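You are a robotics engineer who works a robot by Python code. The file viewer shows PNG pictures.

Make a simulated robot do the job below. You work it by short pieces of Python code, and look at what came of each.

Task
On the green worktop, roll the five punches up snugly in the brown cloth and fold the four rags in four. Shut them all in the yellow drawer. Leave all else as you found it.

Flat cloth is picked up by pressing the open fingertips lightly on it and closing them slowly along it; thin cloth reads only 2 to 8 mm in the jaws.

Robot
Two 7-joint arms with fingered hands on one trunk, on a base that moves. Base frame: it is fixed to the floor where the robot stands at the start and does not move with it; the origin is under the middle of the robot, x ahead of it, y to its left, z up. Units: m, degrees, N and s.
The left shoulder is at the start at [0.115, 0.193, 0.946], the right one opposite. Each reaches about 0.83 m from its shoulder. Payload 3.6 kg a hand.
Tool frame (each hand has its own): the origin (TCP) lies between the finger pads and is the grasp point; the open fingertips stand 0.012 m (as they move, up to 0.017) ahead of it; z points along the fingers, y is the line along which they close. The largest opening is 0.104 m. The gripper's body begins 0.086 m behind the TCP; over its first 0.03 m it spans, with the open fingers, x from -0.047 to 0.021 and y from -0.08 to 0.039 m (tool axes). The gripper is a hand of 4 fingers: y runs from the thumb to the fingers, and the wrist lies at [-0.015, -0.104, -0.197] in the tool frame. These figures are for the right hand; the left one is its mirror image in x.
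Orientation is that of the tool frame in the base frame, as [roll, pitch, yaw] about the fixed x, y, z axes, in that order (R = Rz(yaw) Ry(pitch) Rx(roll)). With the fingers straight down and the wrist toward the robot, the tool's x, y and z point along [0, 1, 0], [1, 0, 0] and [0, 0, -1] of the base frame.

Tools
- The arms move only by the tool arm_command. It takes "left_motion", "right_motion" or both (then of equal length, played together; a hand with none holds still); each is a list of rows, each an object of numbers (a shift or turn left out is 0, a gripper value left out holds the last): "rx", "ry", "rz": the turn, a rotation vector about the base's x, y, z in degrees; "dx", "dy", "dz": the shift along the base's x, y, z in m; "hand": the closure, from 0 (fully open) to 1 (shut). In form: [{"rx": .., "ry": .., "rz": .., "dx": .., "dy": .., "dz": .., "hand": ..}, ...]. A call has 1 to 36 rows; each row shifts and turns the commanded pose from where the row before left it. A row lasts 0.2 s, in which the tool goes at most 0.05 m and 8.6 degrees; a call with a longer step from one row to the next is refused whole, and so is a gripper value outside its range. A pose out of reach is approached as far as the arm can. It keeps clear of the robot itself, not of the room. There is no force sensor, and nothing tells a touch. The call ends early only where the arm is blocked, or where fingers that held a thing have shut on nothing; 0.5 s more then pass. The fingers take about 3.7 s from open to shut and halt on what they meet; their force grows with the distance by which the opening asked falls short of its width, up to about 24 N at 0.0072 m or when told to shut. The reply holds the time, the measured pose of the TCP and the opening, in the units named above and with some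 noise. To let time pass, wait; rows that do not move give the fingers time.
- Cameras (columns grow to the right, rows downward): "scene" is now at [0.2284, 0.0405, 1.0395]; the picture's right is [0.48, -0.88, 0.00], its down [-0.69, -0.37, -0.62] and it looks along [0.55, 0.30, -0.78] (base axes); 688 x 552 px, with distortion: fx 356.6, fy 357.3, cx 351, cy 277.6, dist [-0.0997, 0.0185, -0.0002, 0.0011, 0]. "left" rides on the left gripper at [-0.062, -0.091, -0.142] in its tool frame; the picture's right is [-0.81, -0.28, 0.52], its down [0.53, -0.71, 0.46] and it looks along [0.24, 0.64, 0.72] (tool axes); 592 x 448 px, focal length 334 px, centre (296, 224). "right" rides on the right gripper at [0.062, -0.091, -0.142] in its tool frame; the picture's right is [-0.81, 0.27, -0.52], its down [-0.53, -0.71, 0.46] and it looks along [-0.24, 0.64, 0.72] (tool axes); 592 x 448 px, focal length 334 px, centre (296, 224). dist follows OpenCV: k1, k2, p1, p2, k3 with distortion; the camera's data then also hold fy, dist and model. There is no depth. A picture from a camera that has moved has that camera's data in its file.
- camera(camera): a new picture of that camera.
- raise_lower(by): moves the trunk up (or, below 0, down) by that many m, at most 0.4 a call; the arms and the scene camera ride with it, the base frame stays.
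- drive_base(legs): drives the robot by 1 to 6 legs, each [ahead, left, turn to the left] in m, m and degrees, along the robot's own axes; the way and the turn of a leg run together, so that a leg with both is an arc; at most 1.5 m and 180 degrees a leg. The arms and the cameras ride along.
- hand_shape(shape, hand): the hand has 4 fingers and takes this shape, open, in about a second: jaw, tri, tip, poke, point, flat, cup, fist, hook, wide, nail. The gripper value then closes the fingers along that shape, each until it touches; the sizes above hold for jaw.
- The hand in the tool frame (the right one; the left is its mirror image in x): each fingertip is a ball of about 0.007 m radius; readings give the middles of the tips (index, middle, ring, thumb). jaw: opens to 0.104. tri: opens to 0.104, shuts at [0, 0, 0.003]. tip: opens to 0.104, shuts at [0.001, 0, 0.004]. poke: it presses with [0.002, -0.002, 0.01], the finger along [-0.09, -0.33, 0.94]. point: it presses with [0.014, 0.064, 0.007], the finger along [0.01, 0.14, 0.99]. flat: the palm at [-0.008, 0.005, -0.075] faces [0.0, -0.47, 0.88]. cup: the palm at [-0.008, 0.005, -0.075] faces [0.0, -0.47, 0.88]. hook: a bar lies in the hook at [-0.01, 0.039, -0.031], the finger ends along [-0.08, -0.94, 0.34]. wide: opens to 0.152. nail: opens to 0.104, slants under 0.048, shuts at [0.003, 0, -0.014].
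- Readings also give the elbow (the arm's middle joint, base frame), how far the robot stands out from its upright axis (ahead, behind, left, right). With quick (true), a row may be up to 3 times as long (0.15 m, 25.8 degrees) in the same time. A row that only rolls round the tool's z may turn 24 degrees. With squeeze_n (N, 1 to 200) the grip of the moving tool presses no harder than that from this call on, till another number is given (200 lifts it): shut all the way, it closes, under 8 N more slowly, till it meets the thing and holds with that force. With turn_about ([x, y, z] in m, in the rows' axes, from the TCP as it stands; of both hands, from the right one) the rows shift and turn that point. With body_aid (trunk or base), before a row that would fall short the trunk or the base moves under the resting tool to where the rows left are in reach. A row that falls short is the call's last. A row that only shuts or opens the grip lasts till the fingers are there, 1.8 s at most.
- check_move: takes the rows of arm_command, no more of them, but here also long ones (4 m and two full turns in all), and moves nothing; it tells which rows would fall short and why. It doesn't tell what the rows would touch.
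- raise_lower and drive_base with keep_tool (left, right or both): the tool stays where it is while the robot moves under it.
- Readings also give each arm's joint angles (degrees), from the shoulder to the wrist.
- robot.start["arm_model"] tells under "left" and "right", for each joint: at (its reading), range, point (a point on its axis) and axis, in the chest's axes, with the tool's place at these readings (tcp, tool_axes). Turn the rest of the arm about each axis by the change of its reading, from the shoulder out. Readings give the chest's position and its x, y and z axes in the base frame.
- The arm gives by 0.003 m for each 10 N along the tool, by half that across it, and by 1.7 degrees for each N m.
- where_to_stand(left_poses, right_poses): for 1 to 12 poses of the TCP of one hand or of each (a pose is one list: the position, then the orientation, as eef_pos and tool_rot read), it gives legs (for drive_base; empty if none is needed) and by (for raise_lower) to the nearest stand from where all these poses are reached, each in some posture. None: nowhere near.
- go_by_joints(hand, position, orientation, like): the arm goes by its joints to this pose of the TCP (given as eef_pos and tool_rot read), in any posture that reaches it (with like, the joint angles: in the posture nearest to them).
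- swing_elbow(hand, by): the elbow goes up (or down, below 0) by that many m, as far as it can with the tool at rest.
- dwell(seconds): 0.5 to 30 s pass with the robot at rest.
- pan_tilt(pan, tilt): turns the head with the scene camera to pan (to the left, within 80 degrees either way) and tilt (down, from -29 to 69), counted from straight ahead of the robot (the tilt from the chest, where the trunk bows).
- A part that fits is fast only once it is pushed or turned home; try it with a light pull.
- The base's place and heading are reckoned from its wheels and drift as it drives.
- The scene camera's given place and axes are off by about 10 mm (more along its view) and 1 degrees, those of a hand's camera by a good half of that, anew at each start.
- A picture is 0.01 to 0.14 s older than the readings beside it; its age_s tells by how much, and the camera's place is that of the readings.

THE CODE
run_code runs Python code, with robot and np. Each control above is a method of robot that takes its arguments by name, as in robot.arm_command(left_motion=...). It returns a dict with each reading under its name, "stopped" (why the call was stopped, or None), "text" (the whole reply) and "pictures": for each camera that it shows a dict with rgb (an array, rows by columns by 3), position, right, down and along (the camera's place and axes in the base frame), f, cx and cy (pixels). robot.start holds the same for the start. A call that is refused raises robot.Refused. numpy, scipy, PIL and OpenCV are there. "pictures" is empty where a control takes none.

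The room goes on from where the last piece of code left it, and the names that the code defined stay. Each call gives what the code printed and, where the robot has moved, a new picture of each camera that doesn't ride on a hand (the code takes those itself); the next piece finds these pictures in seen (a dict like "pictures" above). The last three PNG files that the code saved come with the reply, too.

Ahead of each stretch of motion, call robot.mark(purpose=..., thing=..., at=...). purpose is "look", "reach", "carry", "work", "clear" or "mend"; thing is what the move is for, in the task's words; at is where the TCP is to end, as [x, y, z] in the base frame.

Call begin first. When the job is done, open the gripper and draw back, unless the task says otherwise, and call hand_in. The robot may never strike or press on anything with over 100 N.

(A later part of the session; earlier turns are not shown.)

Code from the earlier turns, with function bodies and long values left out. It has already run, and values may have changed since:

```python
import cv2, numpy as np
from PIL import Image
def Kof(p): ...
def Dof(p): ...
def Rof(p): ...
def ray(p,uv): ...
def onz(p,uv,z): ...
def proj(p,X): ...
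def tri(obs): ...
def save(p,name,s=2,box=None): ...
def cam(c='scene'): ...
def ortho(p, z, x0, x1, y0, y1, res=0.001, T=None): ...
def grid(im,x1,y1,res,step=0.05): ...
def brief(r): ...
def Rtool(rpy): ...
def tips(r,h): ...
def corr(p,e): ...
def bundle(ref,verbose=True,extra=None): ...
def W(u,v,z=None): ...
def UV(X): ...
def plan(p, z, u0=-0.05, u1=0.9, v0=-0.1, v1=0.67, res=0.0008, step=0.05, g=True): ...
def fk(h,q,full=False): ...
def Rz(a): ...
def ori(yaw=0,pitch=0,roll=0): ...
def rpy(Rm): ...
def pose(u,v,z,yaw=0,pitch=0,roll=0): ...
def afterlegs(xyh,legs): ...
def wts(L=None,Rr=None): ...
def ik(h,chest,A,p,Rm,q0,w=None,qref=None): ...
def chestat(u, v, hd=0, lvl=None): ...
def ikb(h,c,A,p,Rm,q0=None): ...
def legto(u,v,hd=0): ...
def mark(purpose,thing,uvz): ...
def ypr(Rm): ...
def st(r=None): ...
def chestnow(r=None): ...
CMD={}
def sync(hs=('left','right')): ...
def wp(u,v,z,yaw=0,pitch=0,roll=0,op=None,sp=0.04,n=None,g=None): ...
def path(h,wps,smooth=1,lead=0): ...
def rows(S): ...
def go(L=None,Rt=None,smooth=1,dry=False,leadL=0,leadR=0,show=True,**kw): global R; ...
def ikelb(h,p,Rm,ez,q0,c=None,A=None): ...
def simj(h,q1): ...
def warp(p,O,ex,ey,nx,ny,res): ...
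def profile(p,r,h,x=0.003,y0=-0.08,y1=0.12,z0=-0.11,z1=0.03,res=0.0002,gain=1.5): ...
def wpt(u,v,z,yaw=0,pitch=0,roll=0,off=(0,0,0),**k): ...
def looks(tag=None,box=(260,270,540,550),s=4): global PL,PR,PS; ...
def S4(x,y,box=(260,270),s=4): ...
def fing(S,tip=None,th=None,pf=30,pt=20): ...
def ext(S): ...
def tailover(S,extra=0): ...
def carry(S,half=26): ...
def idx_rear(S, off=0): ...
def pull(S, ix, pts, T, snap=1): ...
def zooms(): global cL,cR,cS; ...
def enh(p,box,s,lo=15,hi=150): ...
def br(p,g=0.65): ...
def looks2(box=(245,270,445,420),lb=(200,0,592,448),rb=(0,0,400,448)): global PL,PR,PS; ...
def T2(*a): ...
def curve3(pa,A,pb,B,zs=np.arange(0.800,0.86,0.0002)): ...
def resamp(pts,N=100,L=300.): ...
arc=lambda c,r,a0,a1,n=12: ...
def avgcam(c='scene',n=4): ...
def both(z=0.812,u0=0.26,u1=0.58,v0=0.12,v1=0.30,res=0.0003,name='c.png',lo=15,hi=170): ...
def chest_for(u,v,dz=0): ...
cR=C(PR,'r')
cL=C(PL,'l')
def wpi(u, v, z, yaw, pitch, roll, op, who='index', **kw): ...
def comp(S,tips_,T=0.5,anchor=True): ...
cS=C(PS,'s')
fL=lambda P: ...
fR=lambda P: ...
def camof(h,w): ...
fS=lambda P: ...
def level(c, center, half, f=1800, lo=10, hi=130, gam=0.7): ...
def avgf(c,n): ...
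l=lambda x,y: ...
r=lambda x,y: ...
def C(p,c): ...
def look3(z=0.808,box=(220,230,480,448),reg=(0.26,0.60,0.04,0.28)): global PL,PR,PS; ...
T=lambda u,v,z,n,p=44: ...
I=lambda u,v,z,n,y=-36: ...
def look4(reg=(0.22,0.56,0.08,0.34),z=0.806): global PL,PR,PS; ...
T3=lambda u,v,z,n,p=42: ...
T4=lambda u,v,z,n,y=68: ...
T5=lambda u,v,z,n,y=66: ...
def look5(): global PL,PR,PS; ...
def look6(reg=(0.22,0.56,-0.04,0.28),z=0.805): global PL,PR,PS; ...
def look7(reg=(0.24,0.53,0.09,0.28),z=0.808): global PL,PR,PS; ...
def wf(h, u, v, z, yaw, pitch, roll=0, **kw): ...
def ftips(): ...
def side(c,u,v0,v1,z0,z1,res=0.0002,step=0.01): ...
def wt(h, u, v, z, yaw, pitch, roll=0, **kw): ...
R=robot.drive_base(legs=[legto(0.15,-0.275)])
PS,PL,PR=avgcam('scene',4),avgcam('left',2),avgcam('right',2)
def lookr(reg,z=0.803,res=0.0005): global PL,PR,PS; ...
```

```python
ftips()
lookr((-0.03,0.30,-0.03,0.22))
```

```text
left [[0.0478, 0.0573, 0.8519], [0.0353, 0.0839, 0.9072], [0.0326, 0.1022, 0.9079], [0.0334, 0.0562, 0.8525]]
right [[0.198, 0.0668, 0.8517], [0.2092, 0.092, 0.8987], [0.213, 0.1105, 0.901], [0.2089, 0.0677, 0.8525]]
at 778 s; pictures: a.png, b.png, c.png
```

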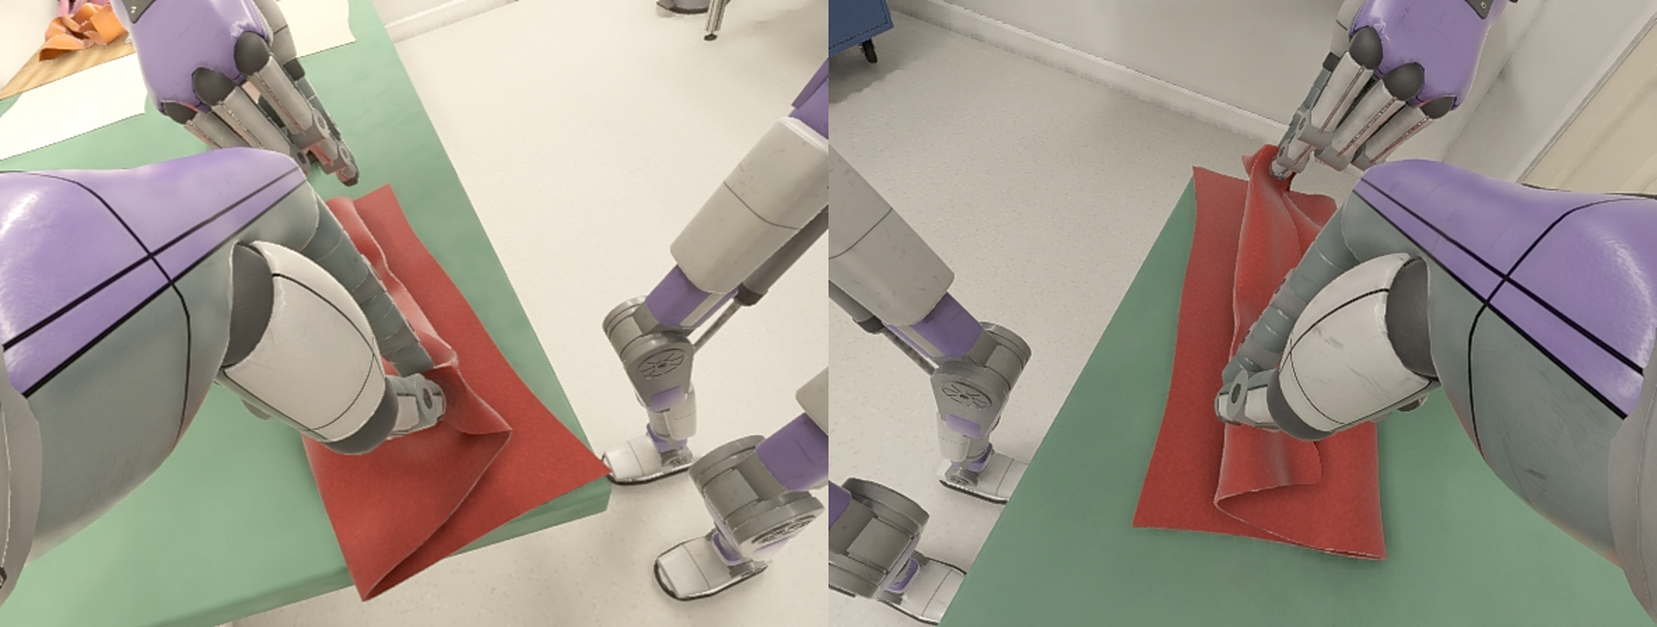

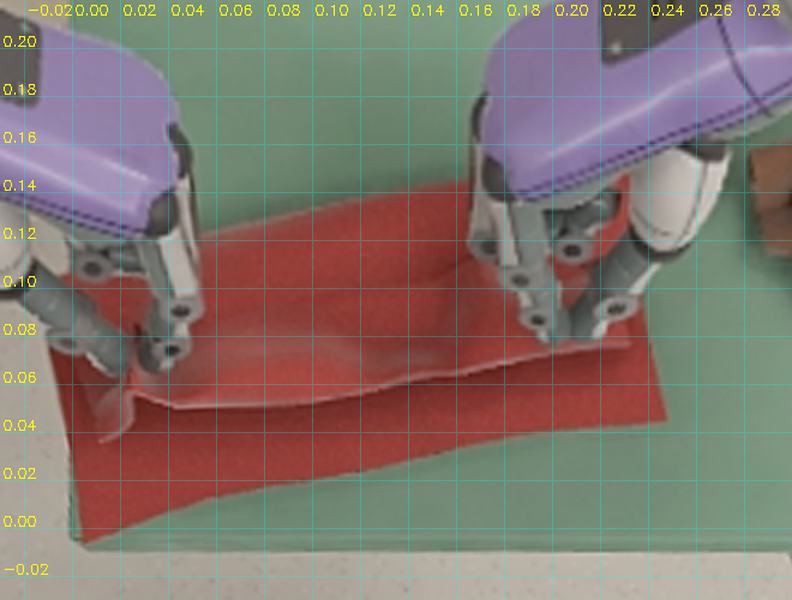

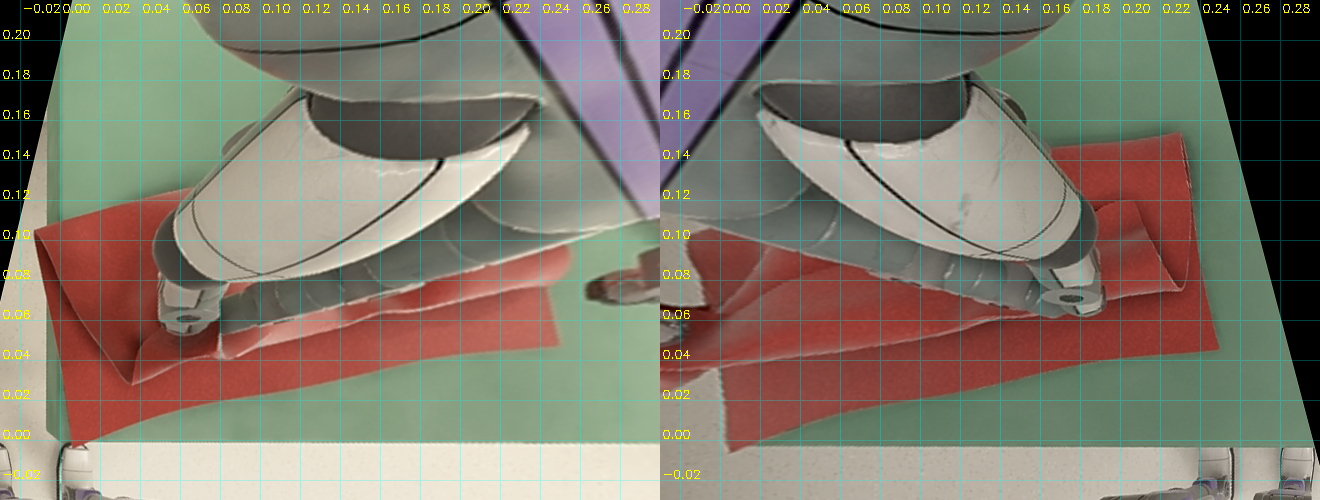

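```python
save(enh(PR,(200,90,430,420),3.4,20,200),'a.png',1)
save(level(cS,W(0.13,0.08,0.81),(620,330),f=1900,lo=15,hi=190),'b.png',1)
for nm,c in (('S',cS),('L',cL),('R',cR)): print(nm,UV(c['position']))
c,A=chestnow()
for h,sg in (('left',1),('right',-1)):
    for (u,v,z,r) in ((0.04,0.03,0.83,55),(0.04,0.03,0.83,70),(0.04,0.265,0.812,-50),(0.04,0.265,0.812,-60)):
        uu=u if h=='left' else 0.21
        Rm=ori(-86*sg,0.8,r*sg);p=W(uu,v,z)
        if h=='right': q,e,pts=ikb(h,c,A,p,Rm,np.array(R[h+'_joint angles']))
        else: q,e,pts=ikb(h,c,A,p,Rm,np.array(R[h+'_joint angles']))
        print(h,v,r,np.round(q),round(e,1),np.round(UV(pts[3]),2))
```

```text
S [ 0.1593 -0.1053  1.329 ]
L [-0.0551  0.0441  1.0028]
R [0.299  0.0542 1.0086]
left 0.03 55 [ 62.  36. -68.  71. 118. -89. -46.] 0.0 [-0.2  -0.04  1.05]
left 0.03 70 [  64.   26.  -71.   50.  124. -101.  -48.] 0.0 [-0.16 -0.02  1.04]
left 0.265 -50 [ 53.  44. -65.  94.  31. -16. -42.] 0.0 [-0.24 -0.09  1.04]
left 0.265 -60 [ 45.  42. -60.  94.  -3. -10. -21.] 0.0 [-0.23 -0.11  1.02]
right 0.03 55 [ 61.  30. -67.  71. 115. -86. -41.] 0.0 [ 0.48 -0.03  1.03]
right 0.03 70 [ 63.  21. -69.  51. 122. -98. -43.] 0.0 [ 0.43 -0.02  1.03]
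right 0.265 -50 [ 51.  36. -62.  94.  23. -22. -38.] 0.0 [ 0.51 -0.08  1.02]
right 0.265 -60 [ 45.  35. -60.  93.  -4. -16. -23.] 0.0 [ 0.5 -0.1  1. ]
at 778 s; pictures: a.png, b.png
```

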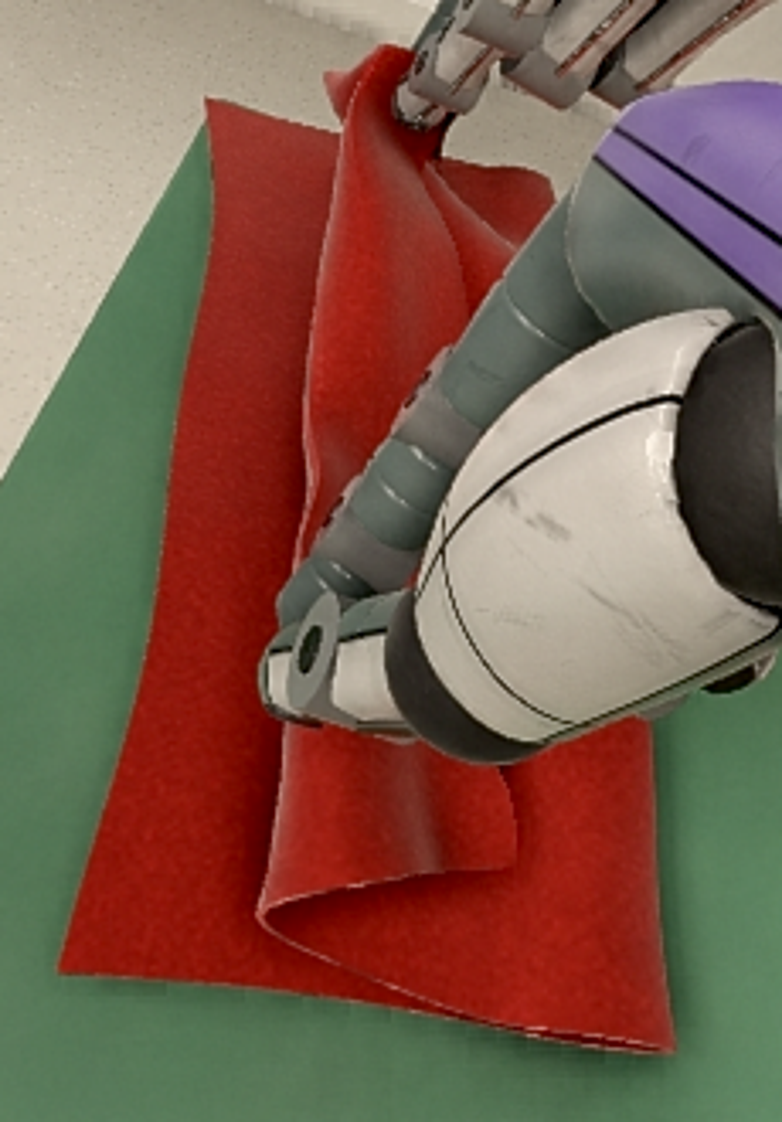

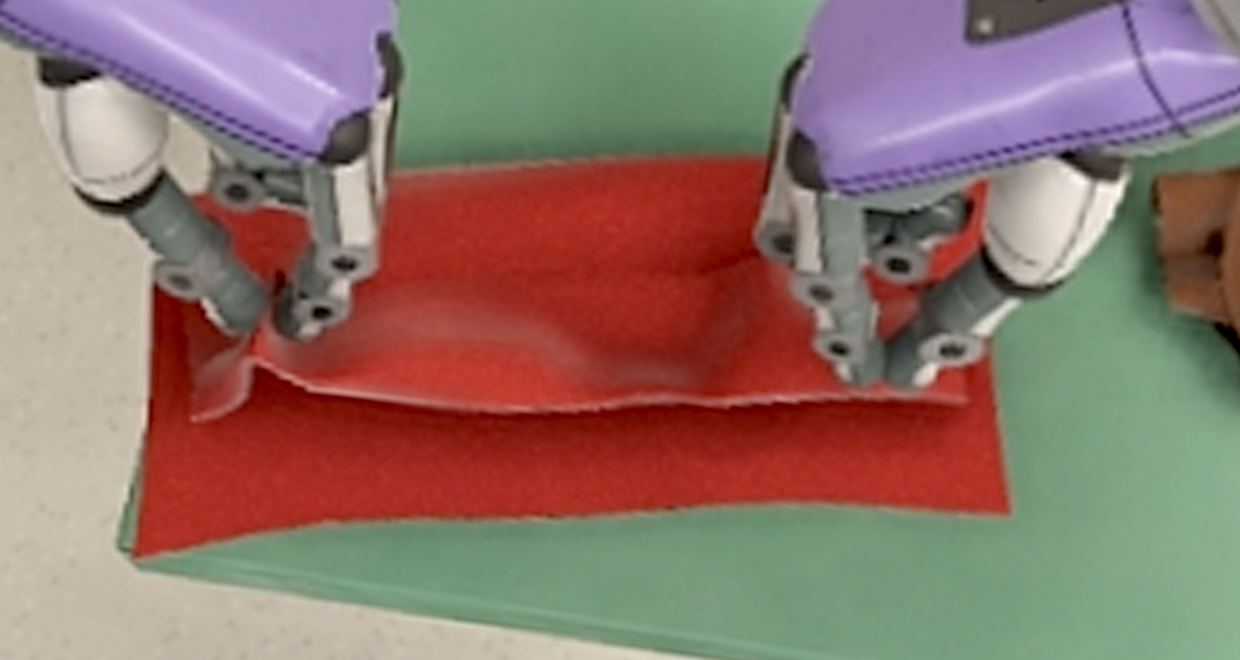

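```python
st()
print(CMD)
```

```text
STOPPED: stopped in row 13 (right hand): the held thing left the tool; the commanded pose is now the measured one
left uvz [0.0399 0.0576 0.8542] ypr [-86.    0.9  18.7] open 0.0064 tip q [ 60.  52. -64. 105.  97. -65. -43.] elb [-0.27 -0.08  1.08]
right uvz [0.2041 0.0689 0.8553] ypr [ 87.8   0.5 -18.7] open 0.0 tip q [  98.   42. -112.  102.  118.  -40.  -45.] elb [0.53 0.02 1.18]
t 777.5 base [ 0.1524 -0.2735] -0.0 chest [ 0.1519 -0.2446  1.2492]
{'left': [array([0.4081, 0.0615, 0.8542]), array([[-0.3302,  0.9354,  0.1265],
       [ 0.8878,  0.3532, -0.295 ],
       [-0.3206,  0.0149, -0.9471]]), 1.0], 'right': [array([0.5621, 0.1196, 0.8553]), array([[ 0.2404, -0.9679,  0.0729],
       [-0.9162, -0.251 , -0.3123],
       [ 0.3206,  0.0083, -0.9472]]), 1.0]}
at 778 s; pictures: none, as the robot has not moved
```

```python
zooms()
save(PS,'s.png',2); save(PL,'l.png',2); save(PR,'r.png',2)
```

```text
at 778 s; pictures: s.png, l.png, r.png
```

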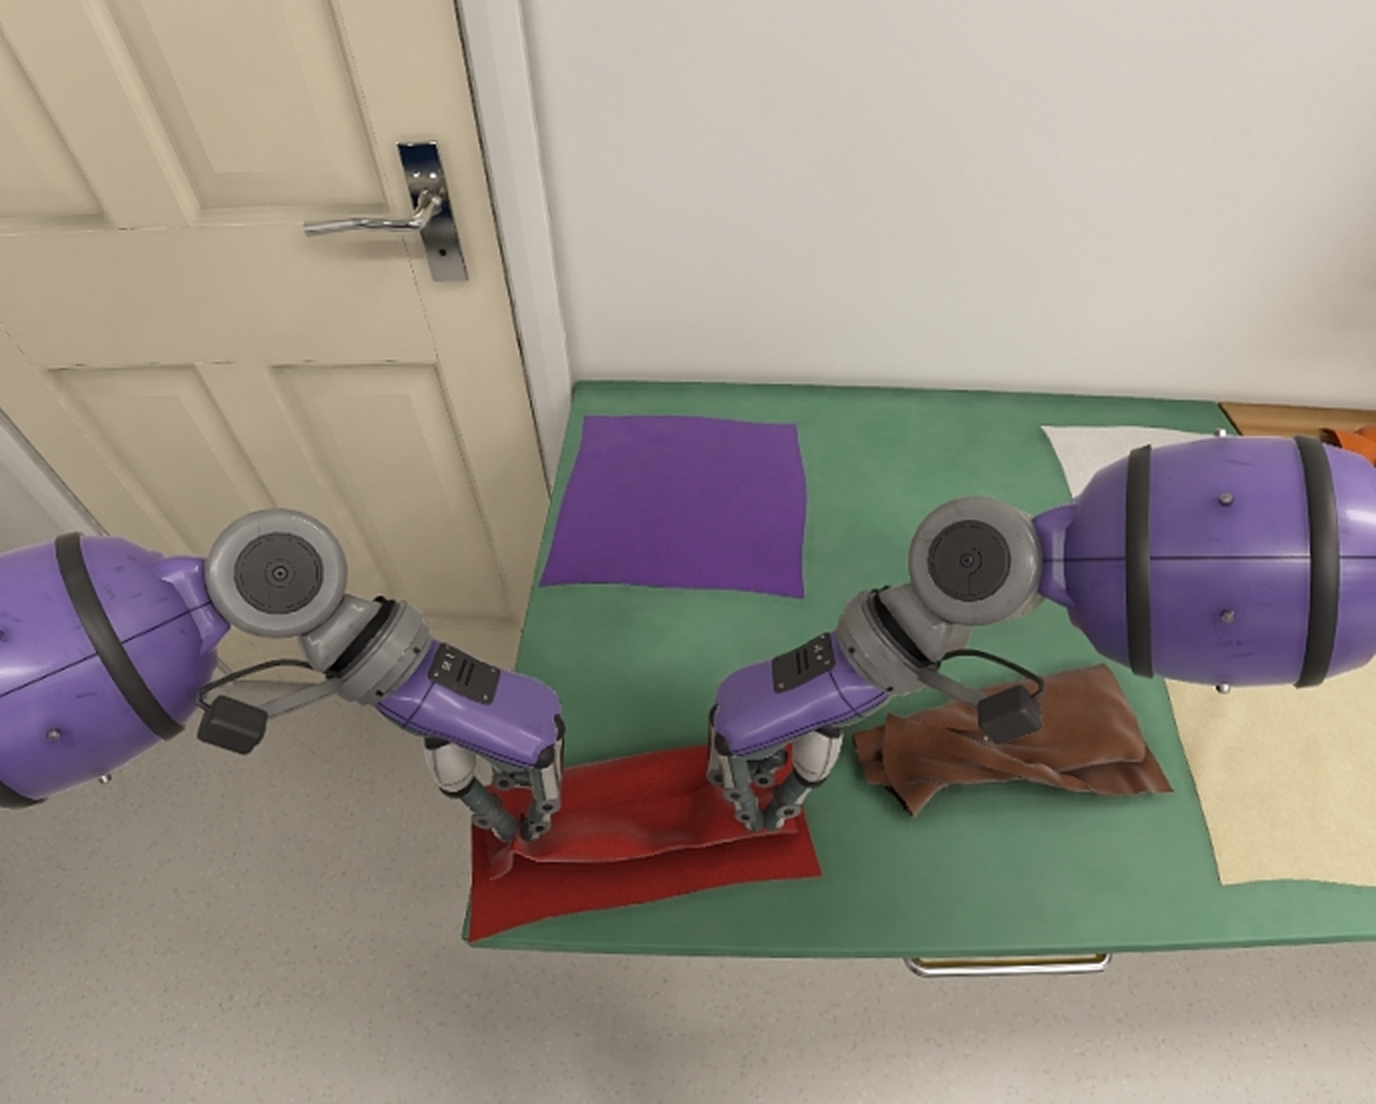

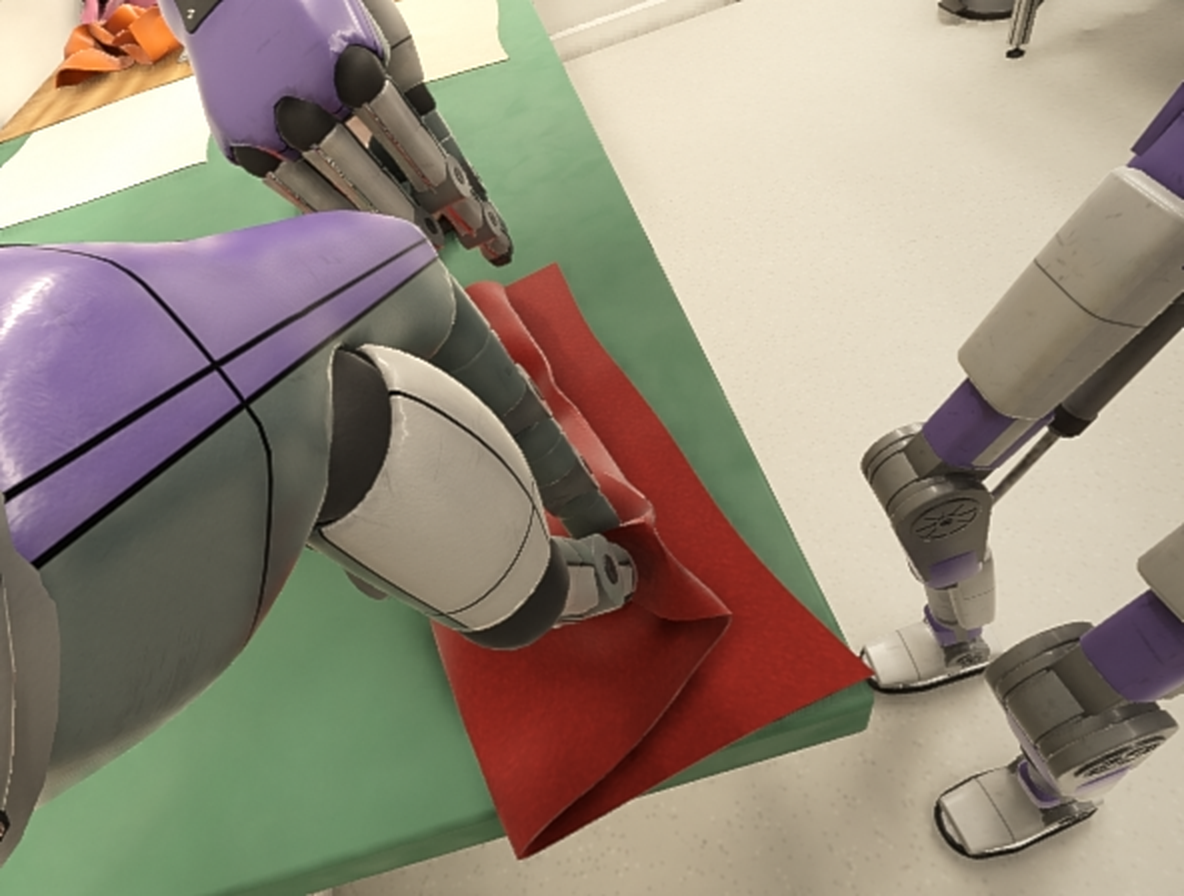

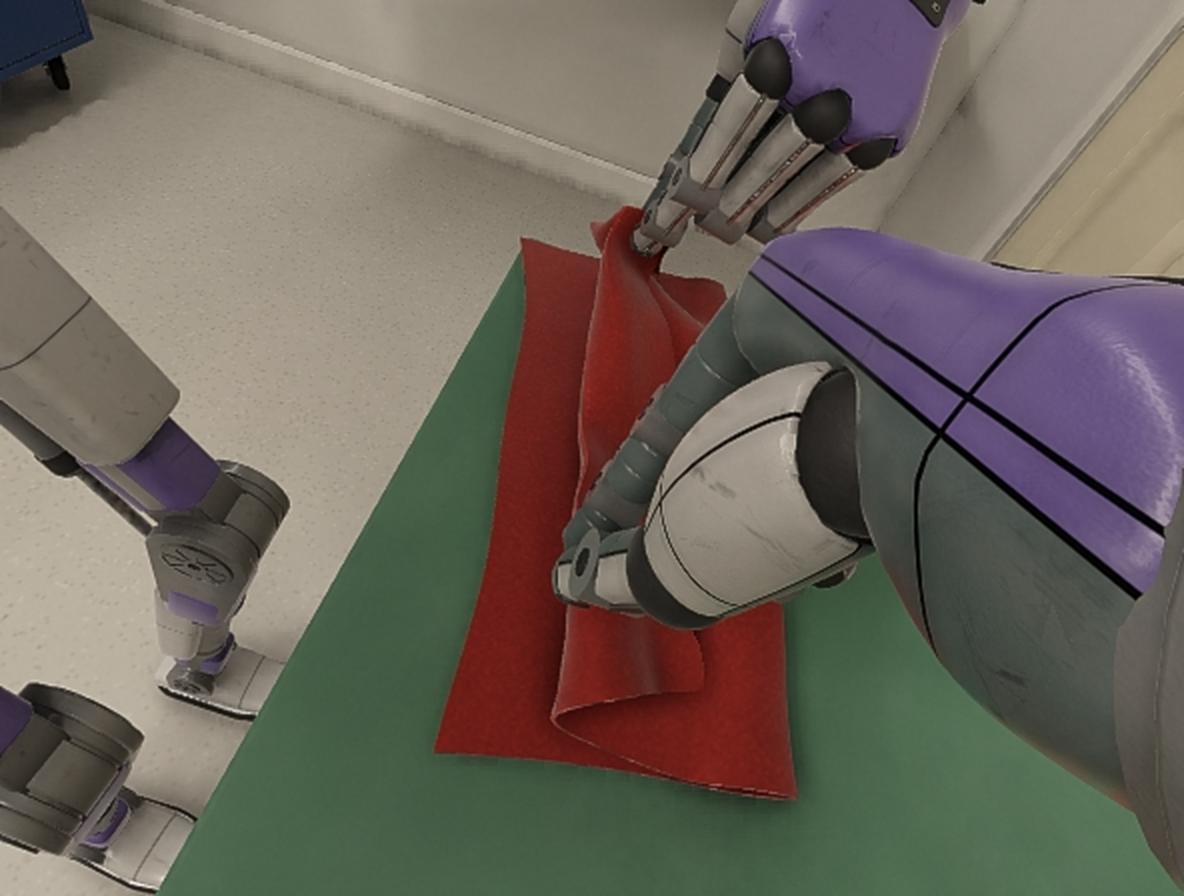

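```python
import linecache
RO=np.array([0.004,-0.006]);RA=np.radians(11.8)
def rg(s,t): return tuple(RO+s*np.array([np.cos(RA),np.sin(RA)])+t*np.array([-np.sin(RA),np.cos(RA)]))
for bv in (-0.2735,-0.33,-0.37):
    c,A=chest_for(0.13,bv)
    for h,s,ro in (('left',0.04,8),('right',0.21,-8)):
        for t,z in ((0.048,0.812),(-0.04,0.815),(0.048,0.87)):
            w=wp(*rg(s,t),z,12,0,ro);q,e,_=ikb(h,c,A,w['p'],w['R']);print(bv,h,t,z,round(e,1),np.round(q))
```

```text
-0.2735 left 0.048 0.812 0.0 [  4.  21. -31. 132. -15. -77.  53.]
-0.2735 left -0.04 0.815 0.0 [-11.  21. -37. 139. -30. -74.  57.]
-0.2735 left 0.048 0.87 0.0 [  6.  15. -28. 141. -14. -89.  43.]
-0.2735 right 0.048 0.812 0.0 [ 30.  40. -51. 126.   8. -67.  54.]
-0.2735 right -0.04 0.815 0.0 [  8.  43. -43. 138.  -3. -66.  52.]
-0.2735 right 0.048 0.87 0.0 [ 46.  47. -62. 134.  15. -75.  65.]
-0.33 left 0.048 0.812 0.0 [ 17.  24. -34. 124.  -8. -79.  56.]
-0.33 left -0.04 0.815 0.0 [ -1.  18. -34. 135. -22. -77.  52.]
-0.33 left 0.048 0.87 0.0 [ 37.  37. -51. 133.   3. -91.  74.]
-0.33 right 0.048 0.812 0.0 [ 41.  39. -54. 116.  15. -64.  53.]
-0.33 right -0.04 0.815 0.0 [ 22.  44. -47. 131.   6. -66.  54.]
-0.33 right 0.048 0.87 0.0 [ 54.  45. -63. 125.  22. -70.  62.]
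-0.37 left 0.048 0.812 0.0 [ 29.  28. -41. 118.  -2. -79.  63.]
-0.37 left -0.04 0.815 0.0 [  8.  18. -34. 130. -16. -80.  53.]
-0.37 left 0.048 0.87 0.0 [ 55.  42. -65. 126.  12. -86.  85.]
-0.37 right 0.048 0.812 0.0 [ 47.  37. -56. 109.  20. -62.  51.]
-0.37 right -0.04 0.815 0.0 [ 31.  44. -51. 125.  11. -65.  54.]
-0.37 right 0.048 0.87 0.0 [ 59.  42. -63. 117.  26. -67.  58.]
at 778 s; pictures: none, as the robot has not moved
```

```python
mark('mend','red rag',(*rg(0.04,0.048),0.868))
go(L=[wp(0.040,0.056,0.852,-85,1,12,op=0.035,n=5),wp(0.038,0.05,0.875,-65,1,8,op=0.05,n=3),wp(*rg(0.04,0.048),0.872,12,0,8,op=0.06,n=10)],
   Rt=[wp(0.208,0.072,0.868,60,0,-12,op=0.03,n=5),wp(*rg(0.212,0.048),0.872,12,0,-8,op=0.06,n=13)])
print(R['left_fingertips'],R['right_fingertips'])
lookr((-0.04,0.30,-0.04,0.20),0.806)
```

```text
left uvz [0.0336 0.0497 0.8726] ypr [11.9  0.1  8. ] open 0.0609 tip q [ 27.  44. -50. 143.  -2. -91.  77.] elb [-0.24 -0.18  1.01]
right uvz [0.2025 0.0841 0.8719] ypr [12.2  0.1 -8.1] open 0.06 tip q [ 76.  47. -95. 134.  16. -72.  87.] elb [ 0.55 -0.03  1.1 ]
t 781.6 base [ 0.1524 -0.2735] -0.0 chest [ 0.152  -0.2445  1.2489]
 err left [0.3 0.6 0.6] tips z [0.8616 0.9111 0.9166 0.8626]
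 err right [ 0.8 -0.2 -0.1] tips z [0.8615 0.9094 0.9156 0.8612]
[[-0.0006, 0.0362, 0.0042], [0.009, -0.0043, -0.0472], [0.0254, -0.007, -0.0551], [0.0001, -0.0382, 0.0029]] [[0.0, 0.0371, 0.0035], [-0.0084, -0.0035, -0.0462], [-0.0252, -0.0071, -0.0548], [0.0005, -0.0375, 0.0037]]
at 782 s; pictures: scene, a.png, b.png, c.png
```

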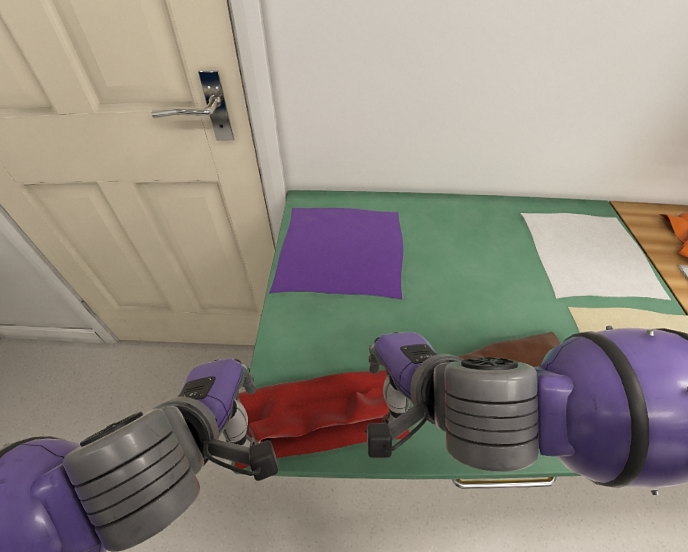

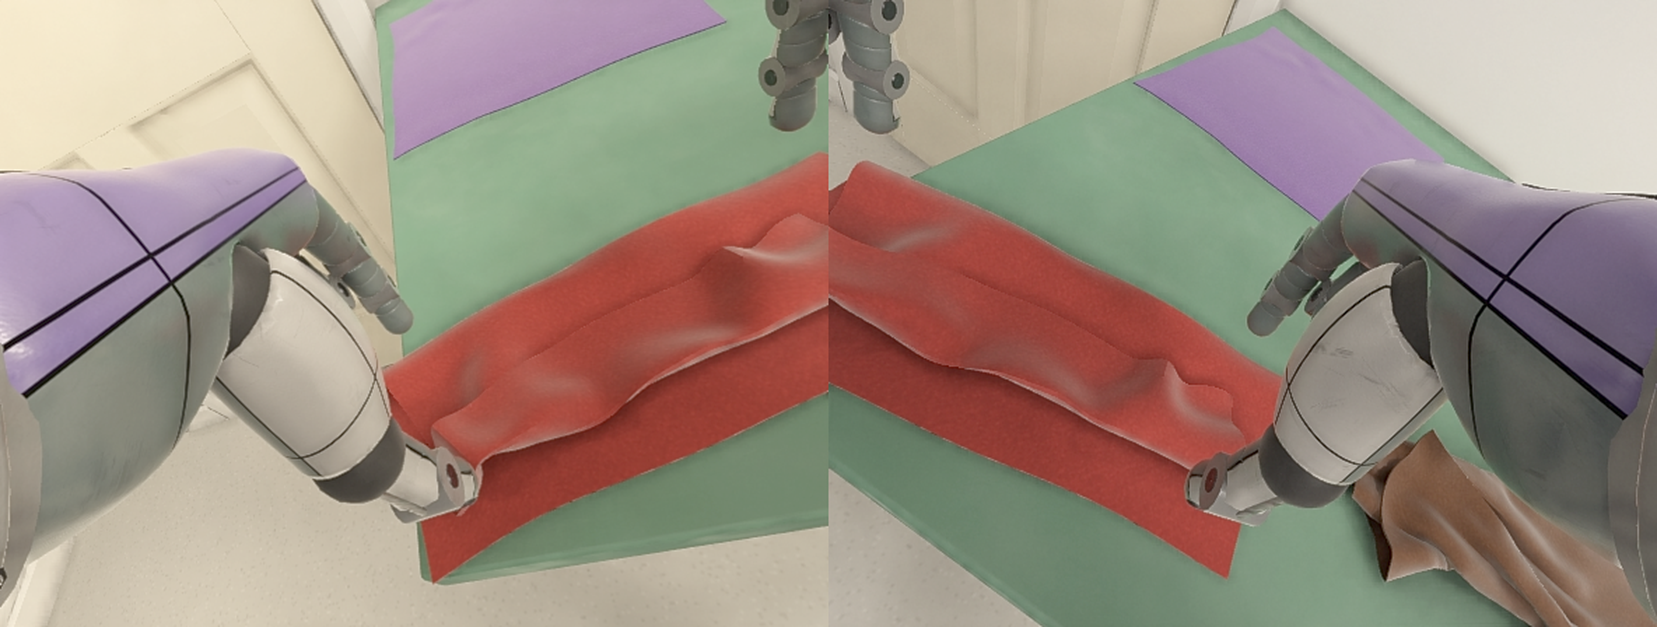

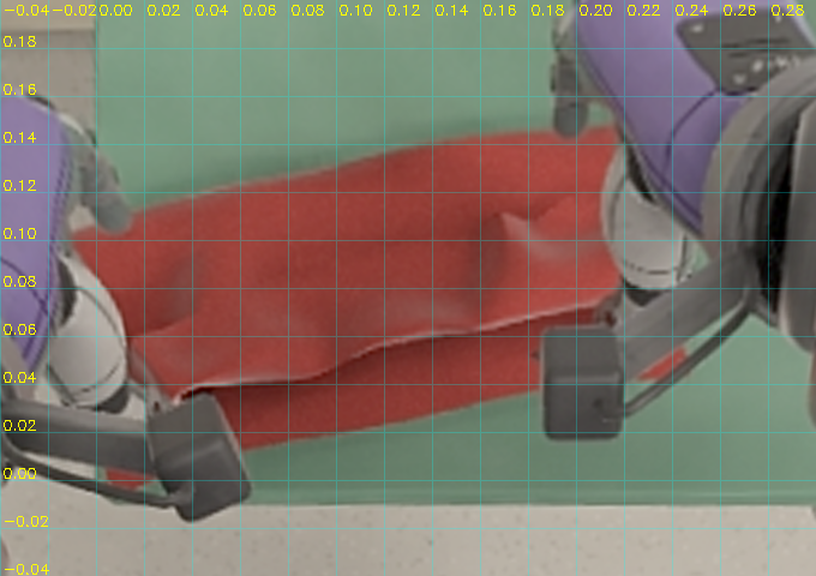

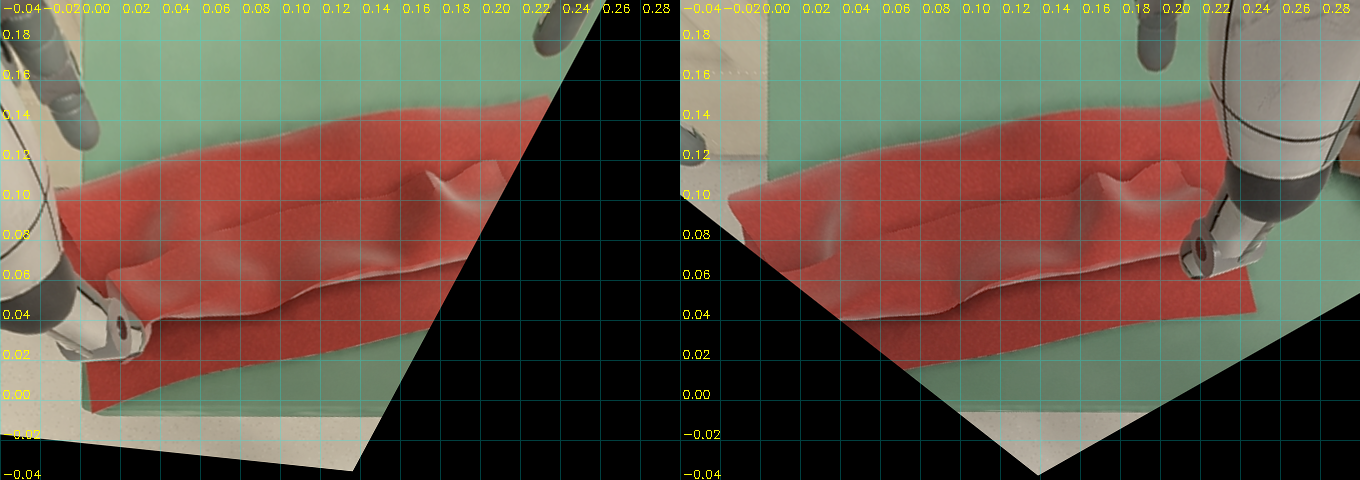

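```python
def wth(s,t,zb,pitch,roll,op,**kw): # thumb tip at rag coords, zb = tip bottom
    return wpi(*rg(s,t),zb+0.007,12,pitch,roll,op,who='thumb',**kw)
mark('mend','red rag',(*rg(0.21,0.064),0.8135))
go(L=[wth(0.042,0.013,0.822,3,8,0.059,n=3),wth(0.042,0.013,0.806,3,8,0.059,n=2),wth(0.042,0.013,0.8015,3,8,0.059,n=1),wth(0.042,0.013,0.8015,3,8,0.059,n=1)],
   Rt=[wth(0.208,0.014,0.822,2,-8,0.062,n=3),wth(0.208,0.014,0.806,2,-8,0.062,n=2),wth(0.208,0.014,0.8015,2,-8,0.062,n=1),wth(0.208,0.014,0.8015,2,-8,0.062,n=1)])
ftips()
P0=(avgcam('left',2),avgcam('right',2))
go(L=[wth(0.042,0.013,0.8015,2.4,8,0.084,n=6),wth(0.042,0.013,0.8015,2.4,8,0.084,n=1)],
   Rt=[wth(0.208,0.014,0.8015,1.6,-8,0.087,n=6),wth(0.208,0.014,0.8015,1.6,-8,0.087,n=1)],smooth=0)
ftips()
lookr((-0.04,0.30,-0.04,0.20),0.806)
Image.fromarray(np.vstack([np.hstack([br(P0[0])['rgb'],br(P0[1])['rgb']]),np.hstack([br(PL)['rgb'],br(PR)['rgb']])])).save('a.png')
```

```text
left uvz [0.0347 0.0508 0.8148] ypr [12.   2.9  8.3] open 0.0612 tip q [ 22.  44. -55. 133. -12. -79.  82.] elb [-0.24 -0.2   1.  ]
right uvz [0.1977 0.0876 0.8139] ypr [11.9  2.  -8. ] open 0.0618 tip q [ 69.  44. -98. 125.   4. -66.  90.] elb [ 0.54 -0.04  1.08]
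t 783.5 base [ 0.1524 -0.2735] -0.0 chest [ 0.152  -0.2447  1.2492]
 err left [0.2 0.1 0.9] tips z [0.8057 0.8529 0.8582 0.803 ]
 err right [0.4 0.2 0.6] tips z [0.8046 0.8513 0.8574 0.8028]
left [[0.0274, 0.0867, 0.8127], [0.0206, 0.0411, 0.8599], [0.0043, 0.0346, 0.8652], [0.0429, 0.0137, 0.81]]
right [[0.1891, 0.1239, 0.8116], [0.2132, 0.0857, 0.8583], [0.2314, 0.0856, 0.8644], [0.2052, 0.0492, 0.8098]]
left uvz [0.0323 0.0627 0.8149] ypr [12.   2.3  8.1] open 0.0821 tip q [ 24.  44. -54. 132.  -9. -79.  80.] elb [-0.24 -0.2   1.  ]
right uvz [0.1956 0.0999 0.8131] ypr [11.9  1.8 -8. ] open 0.0876 tip q [ 70.  43. -97. 123.   6. -65.  89.] elb [ 0.54 -0.04  1.08]
t 785.5 base [ 0.1524 -0.2735] -0.0 chest [ 0.152  -0.2447  1.2492]
 err left [ 0.4 -0.3  0.9] tips z [0.8042 0.8561 0.8612 0.8023]
 err right [ 0.8  0.3 -0.3] tips z [0.8032 0.8505 0.8566 0.8014]
left [[0.0245, 0.1025, 0.8112], [0.0174, 0.0549, 0.8631], [0.0018, 0.0474, 0.8682], [0.0416, 0.0212, 0.8093]]
right [[0.1848, 0.1496, 0.8102], [0.211, 0.0982, 0.8575], [0.2292, 0.0982, 0.8636], [0.2058, 0.0489, 0.8084]]
at 786 s; pictures: scene, b.png, c.png, a.png
```

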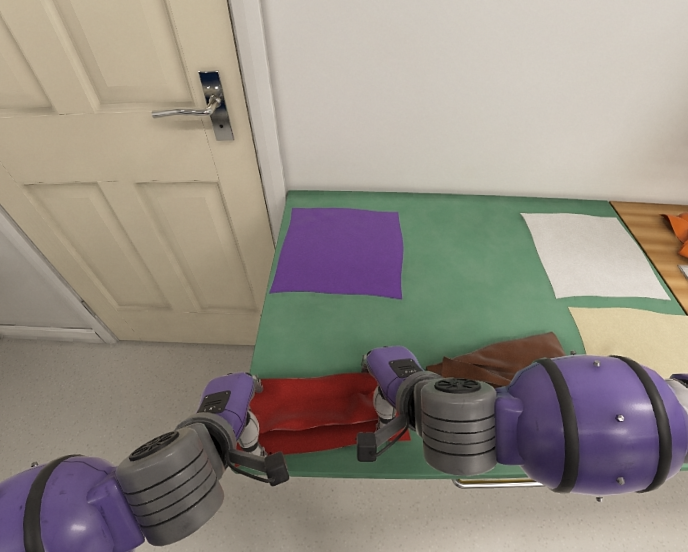

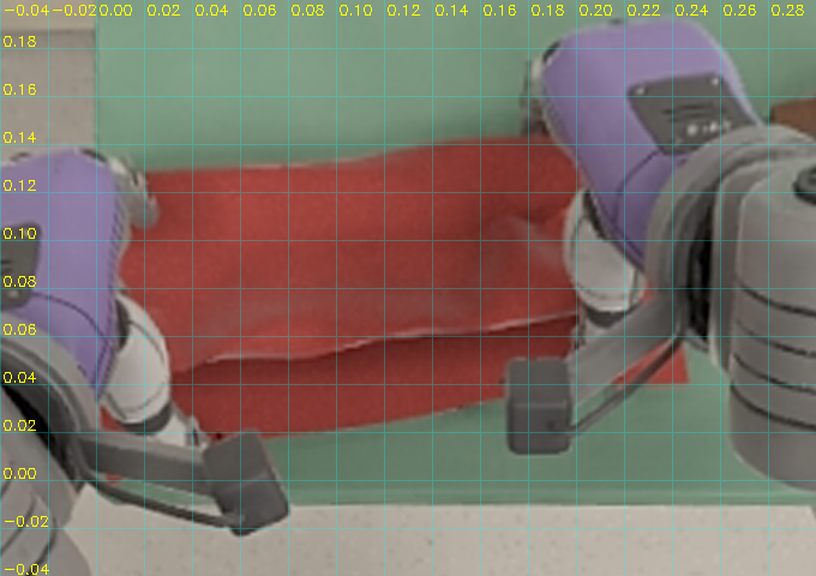

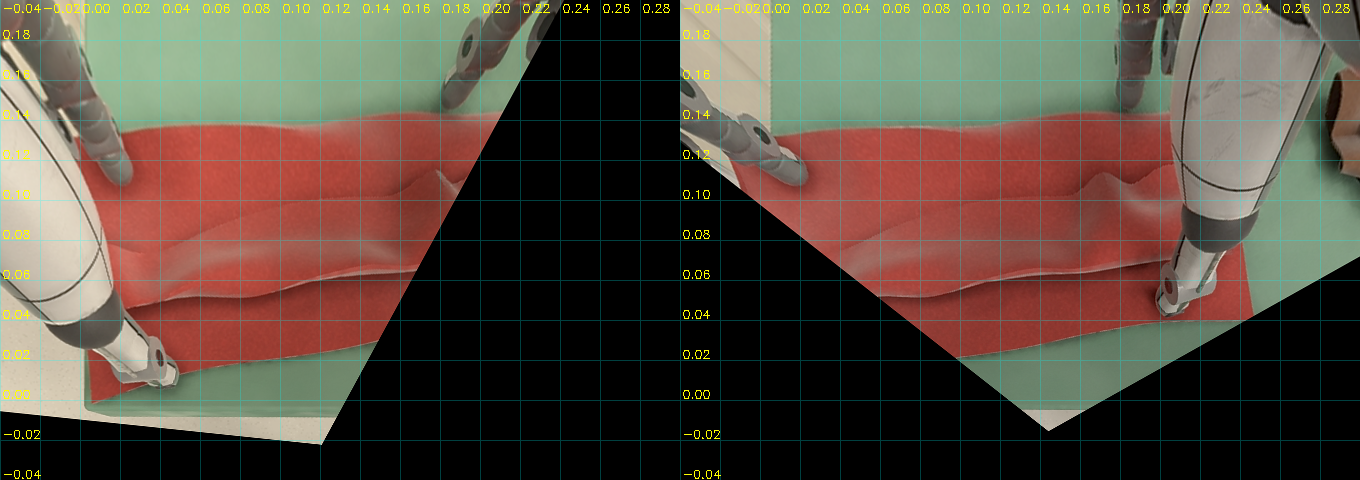

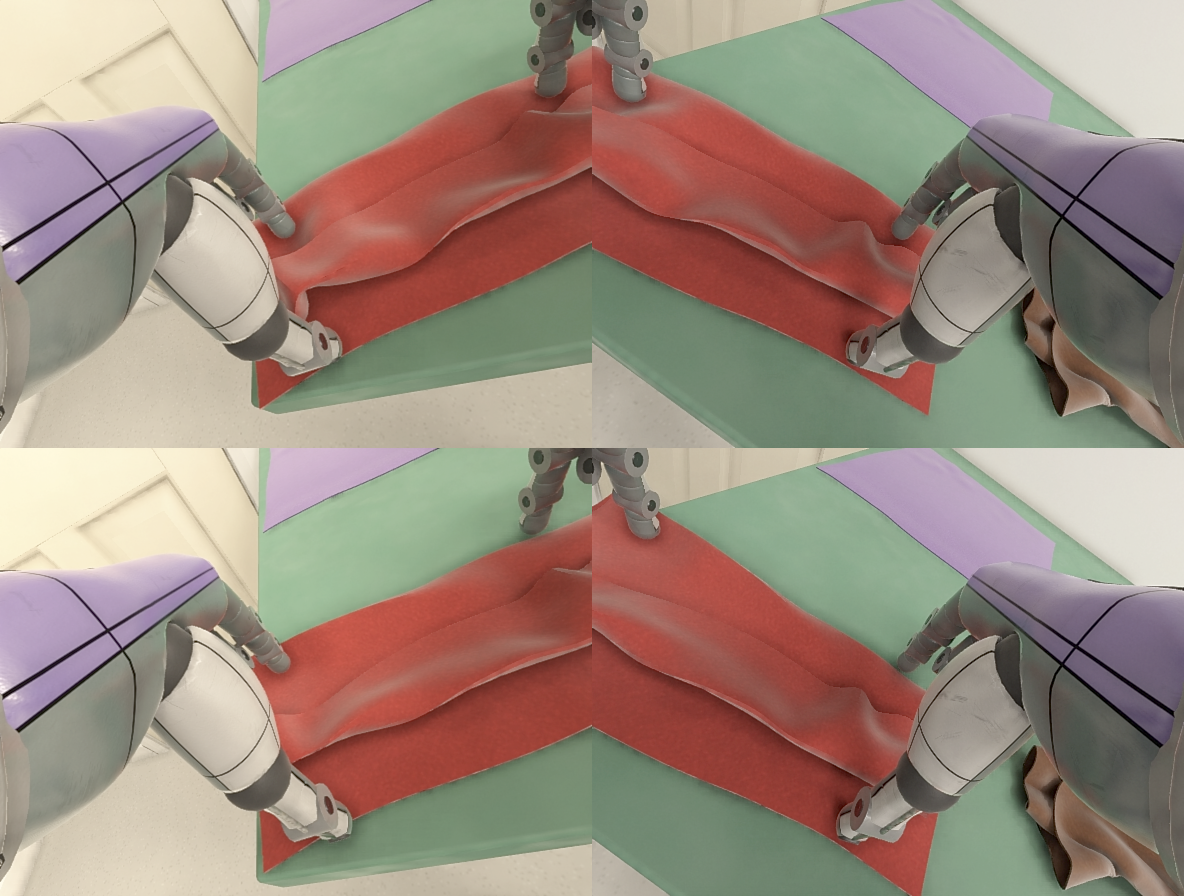

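```python
go(Rt=[wth(0.209,0.014,0.8020,9,-8,0.086,n=1),wth(0.209,0.014,0.8020,9,-8,0.059,n=4),wth(0.209,0.014,0.8020,8,-8,0.059,n=1),wth(0.209,0.014,0.8002,0.3,-8,0.059,n=2),wth(0.209,0.014,0.8002,0.3,-8,0.059,n=1)],smooth=0)
ftips()
P0=(avgcam('left',2),avgcam('right',2))
go(Rt=[wth(0.209,0.014,0.8002,0.2,-8,0.087,n=7),wth(0.209,0.014,0.8002,0.2,-8,0.087,n=1)],smooth=0)
ftips()
lookr((-0.04,0.30,-0.04,0.20),0.806)
Image.fromarray(np.vstack([np.hstack([br(P0[0])['rgb'],br(P0[1])['rgb']]),np.hstack([br(PL)['rgb'],br(PR)['rgb']])])).save('a.png')
```

```text
left uvz [0.0322 0.0625 0.8147] ypr [12.   2.3  8.1] open 0.0853 tip q [ 24.  44. -54. 132.  -9. -79.  80.] elb [-0.24 -0.2   1.  ]
right uvz [0.1986 0.0869 0.8127] ypr [12.   0.4 -8.3] open 0.0583 tip q [ 70.  44. -98. 124.   7. -66.  90.] elb [ 0.54 -0.04  1.08]
t 788.2 base [ 0.1524 -0.2735] -0.0 chest [ 0.152  -0.2447  1.2489]
 err right [-0.1  0.7  1.8] tips z [0.8016 0.8502 0.8562 0.8031]
left [[0.023, 0.1105, 0.8118], [0.0183, 0.0538, 0.8598], [0.0024, 0.0468, 0.8652], [0.0436, 0.0126, 0.8095]]
right [[0.1906, 0.1228, 0.8086], [0.214, 0.0863, 0.8572], [0.2322, 0.0865, 0.8632], [0.2063, 0.0513, 0.8101]]
left uvz [0.0322 0.0626 0.8147] ypr [12.   2.3  8.1] open 0.0853 tip q [ 24.  44. -54. 132.  -9. -79.  80.] elb [-0.24 -0.2   1.  ]
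right uvz [0.1961 0.1    0.8113] ypr [12.   0.1 -7.9] open 0.0879 tip q [ 71.  43. -97. 122.   9. -65.  88.] elb [ 0.53 -0.04  1.08]
t 790.3 base [ 0.1524 -0.2735] -0.0 chest [ 0.152  -0.2446  1.2489]
 err right [0.4 0.  0.5] tips z [0.8004 0.8489 0.8551 0.801 ]
left [[0.023, 0.1106, 0.8118], [0.0183, 0.0539, 0.8598], [0.0025, 0.0469, 0.8652], [0.0436, 0.0127, 0.8095]]
right [[0.1852, 0.1485, 0.8074], [0.2112, 0.0995, 0.8559], [0.2294, 0.0997, 0.8621], [0.2072, 0.0472, 0.808]]
at 791 s; pictures: scene, b.png, c.png, a.png
```

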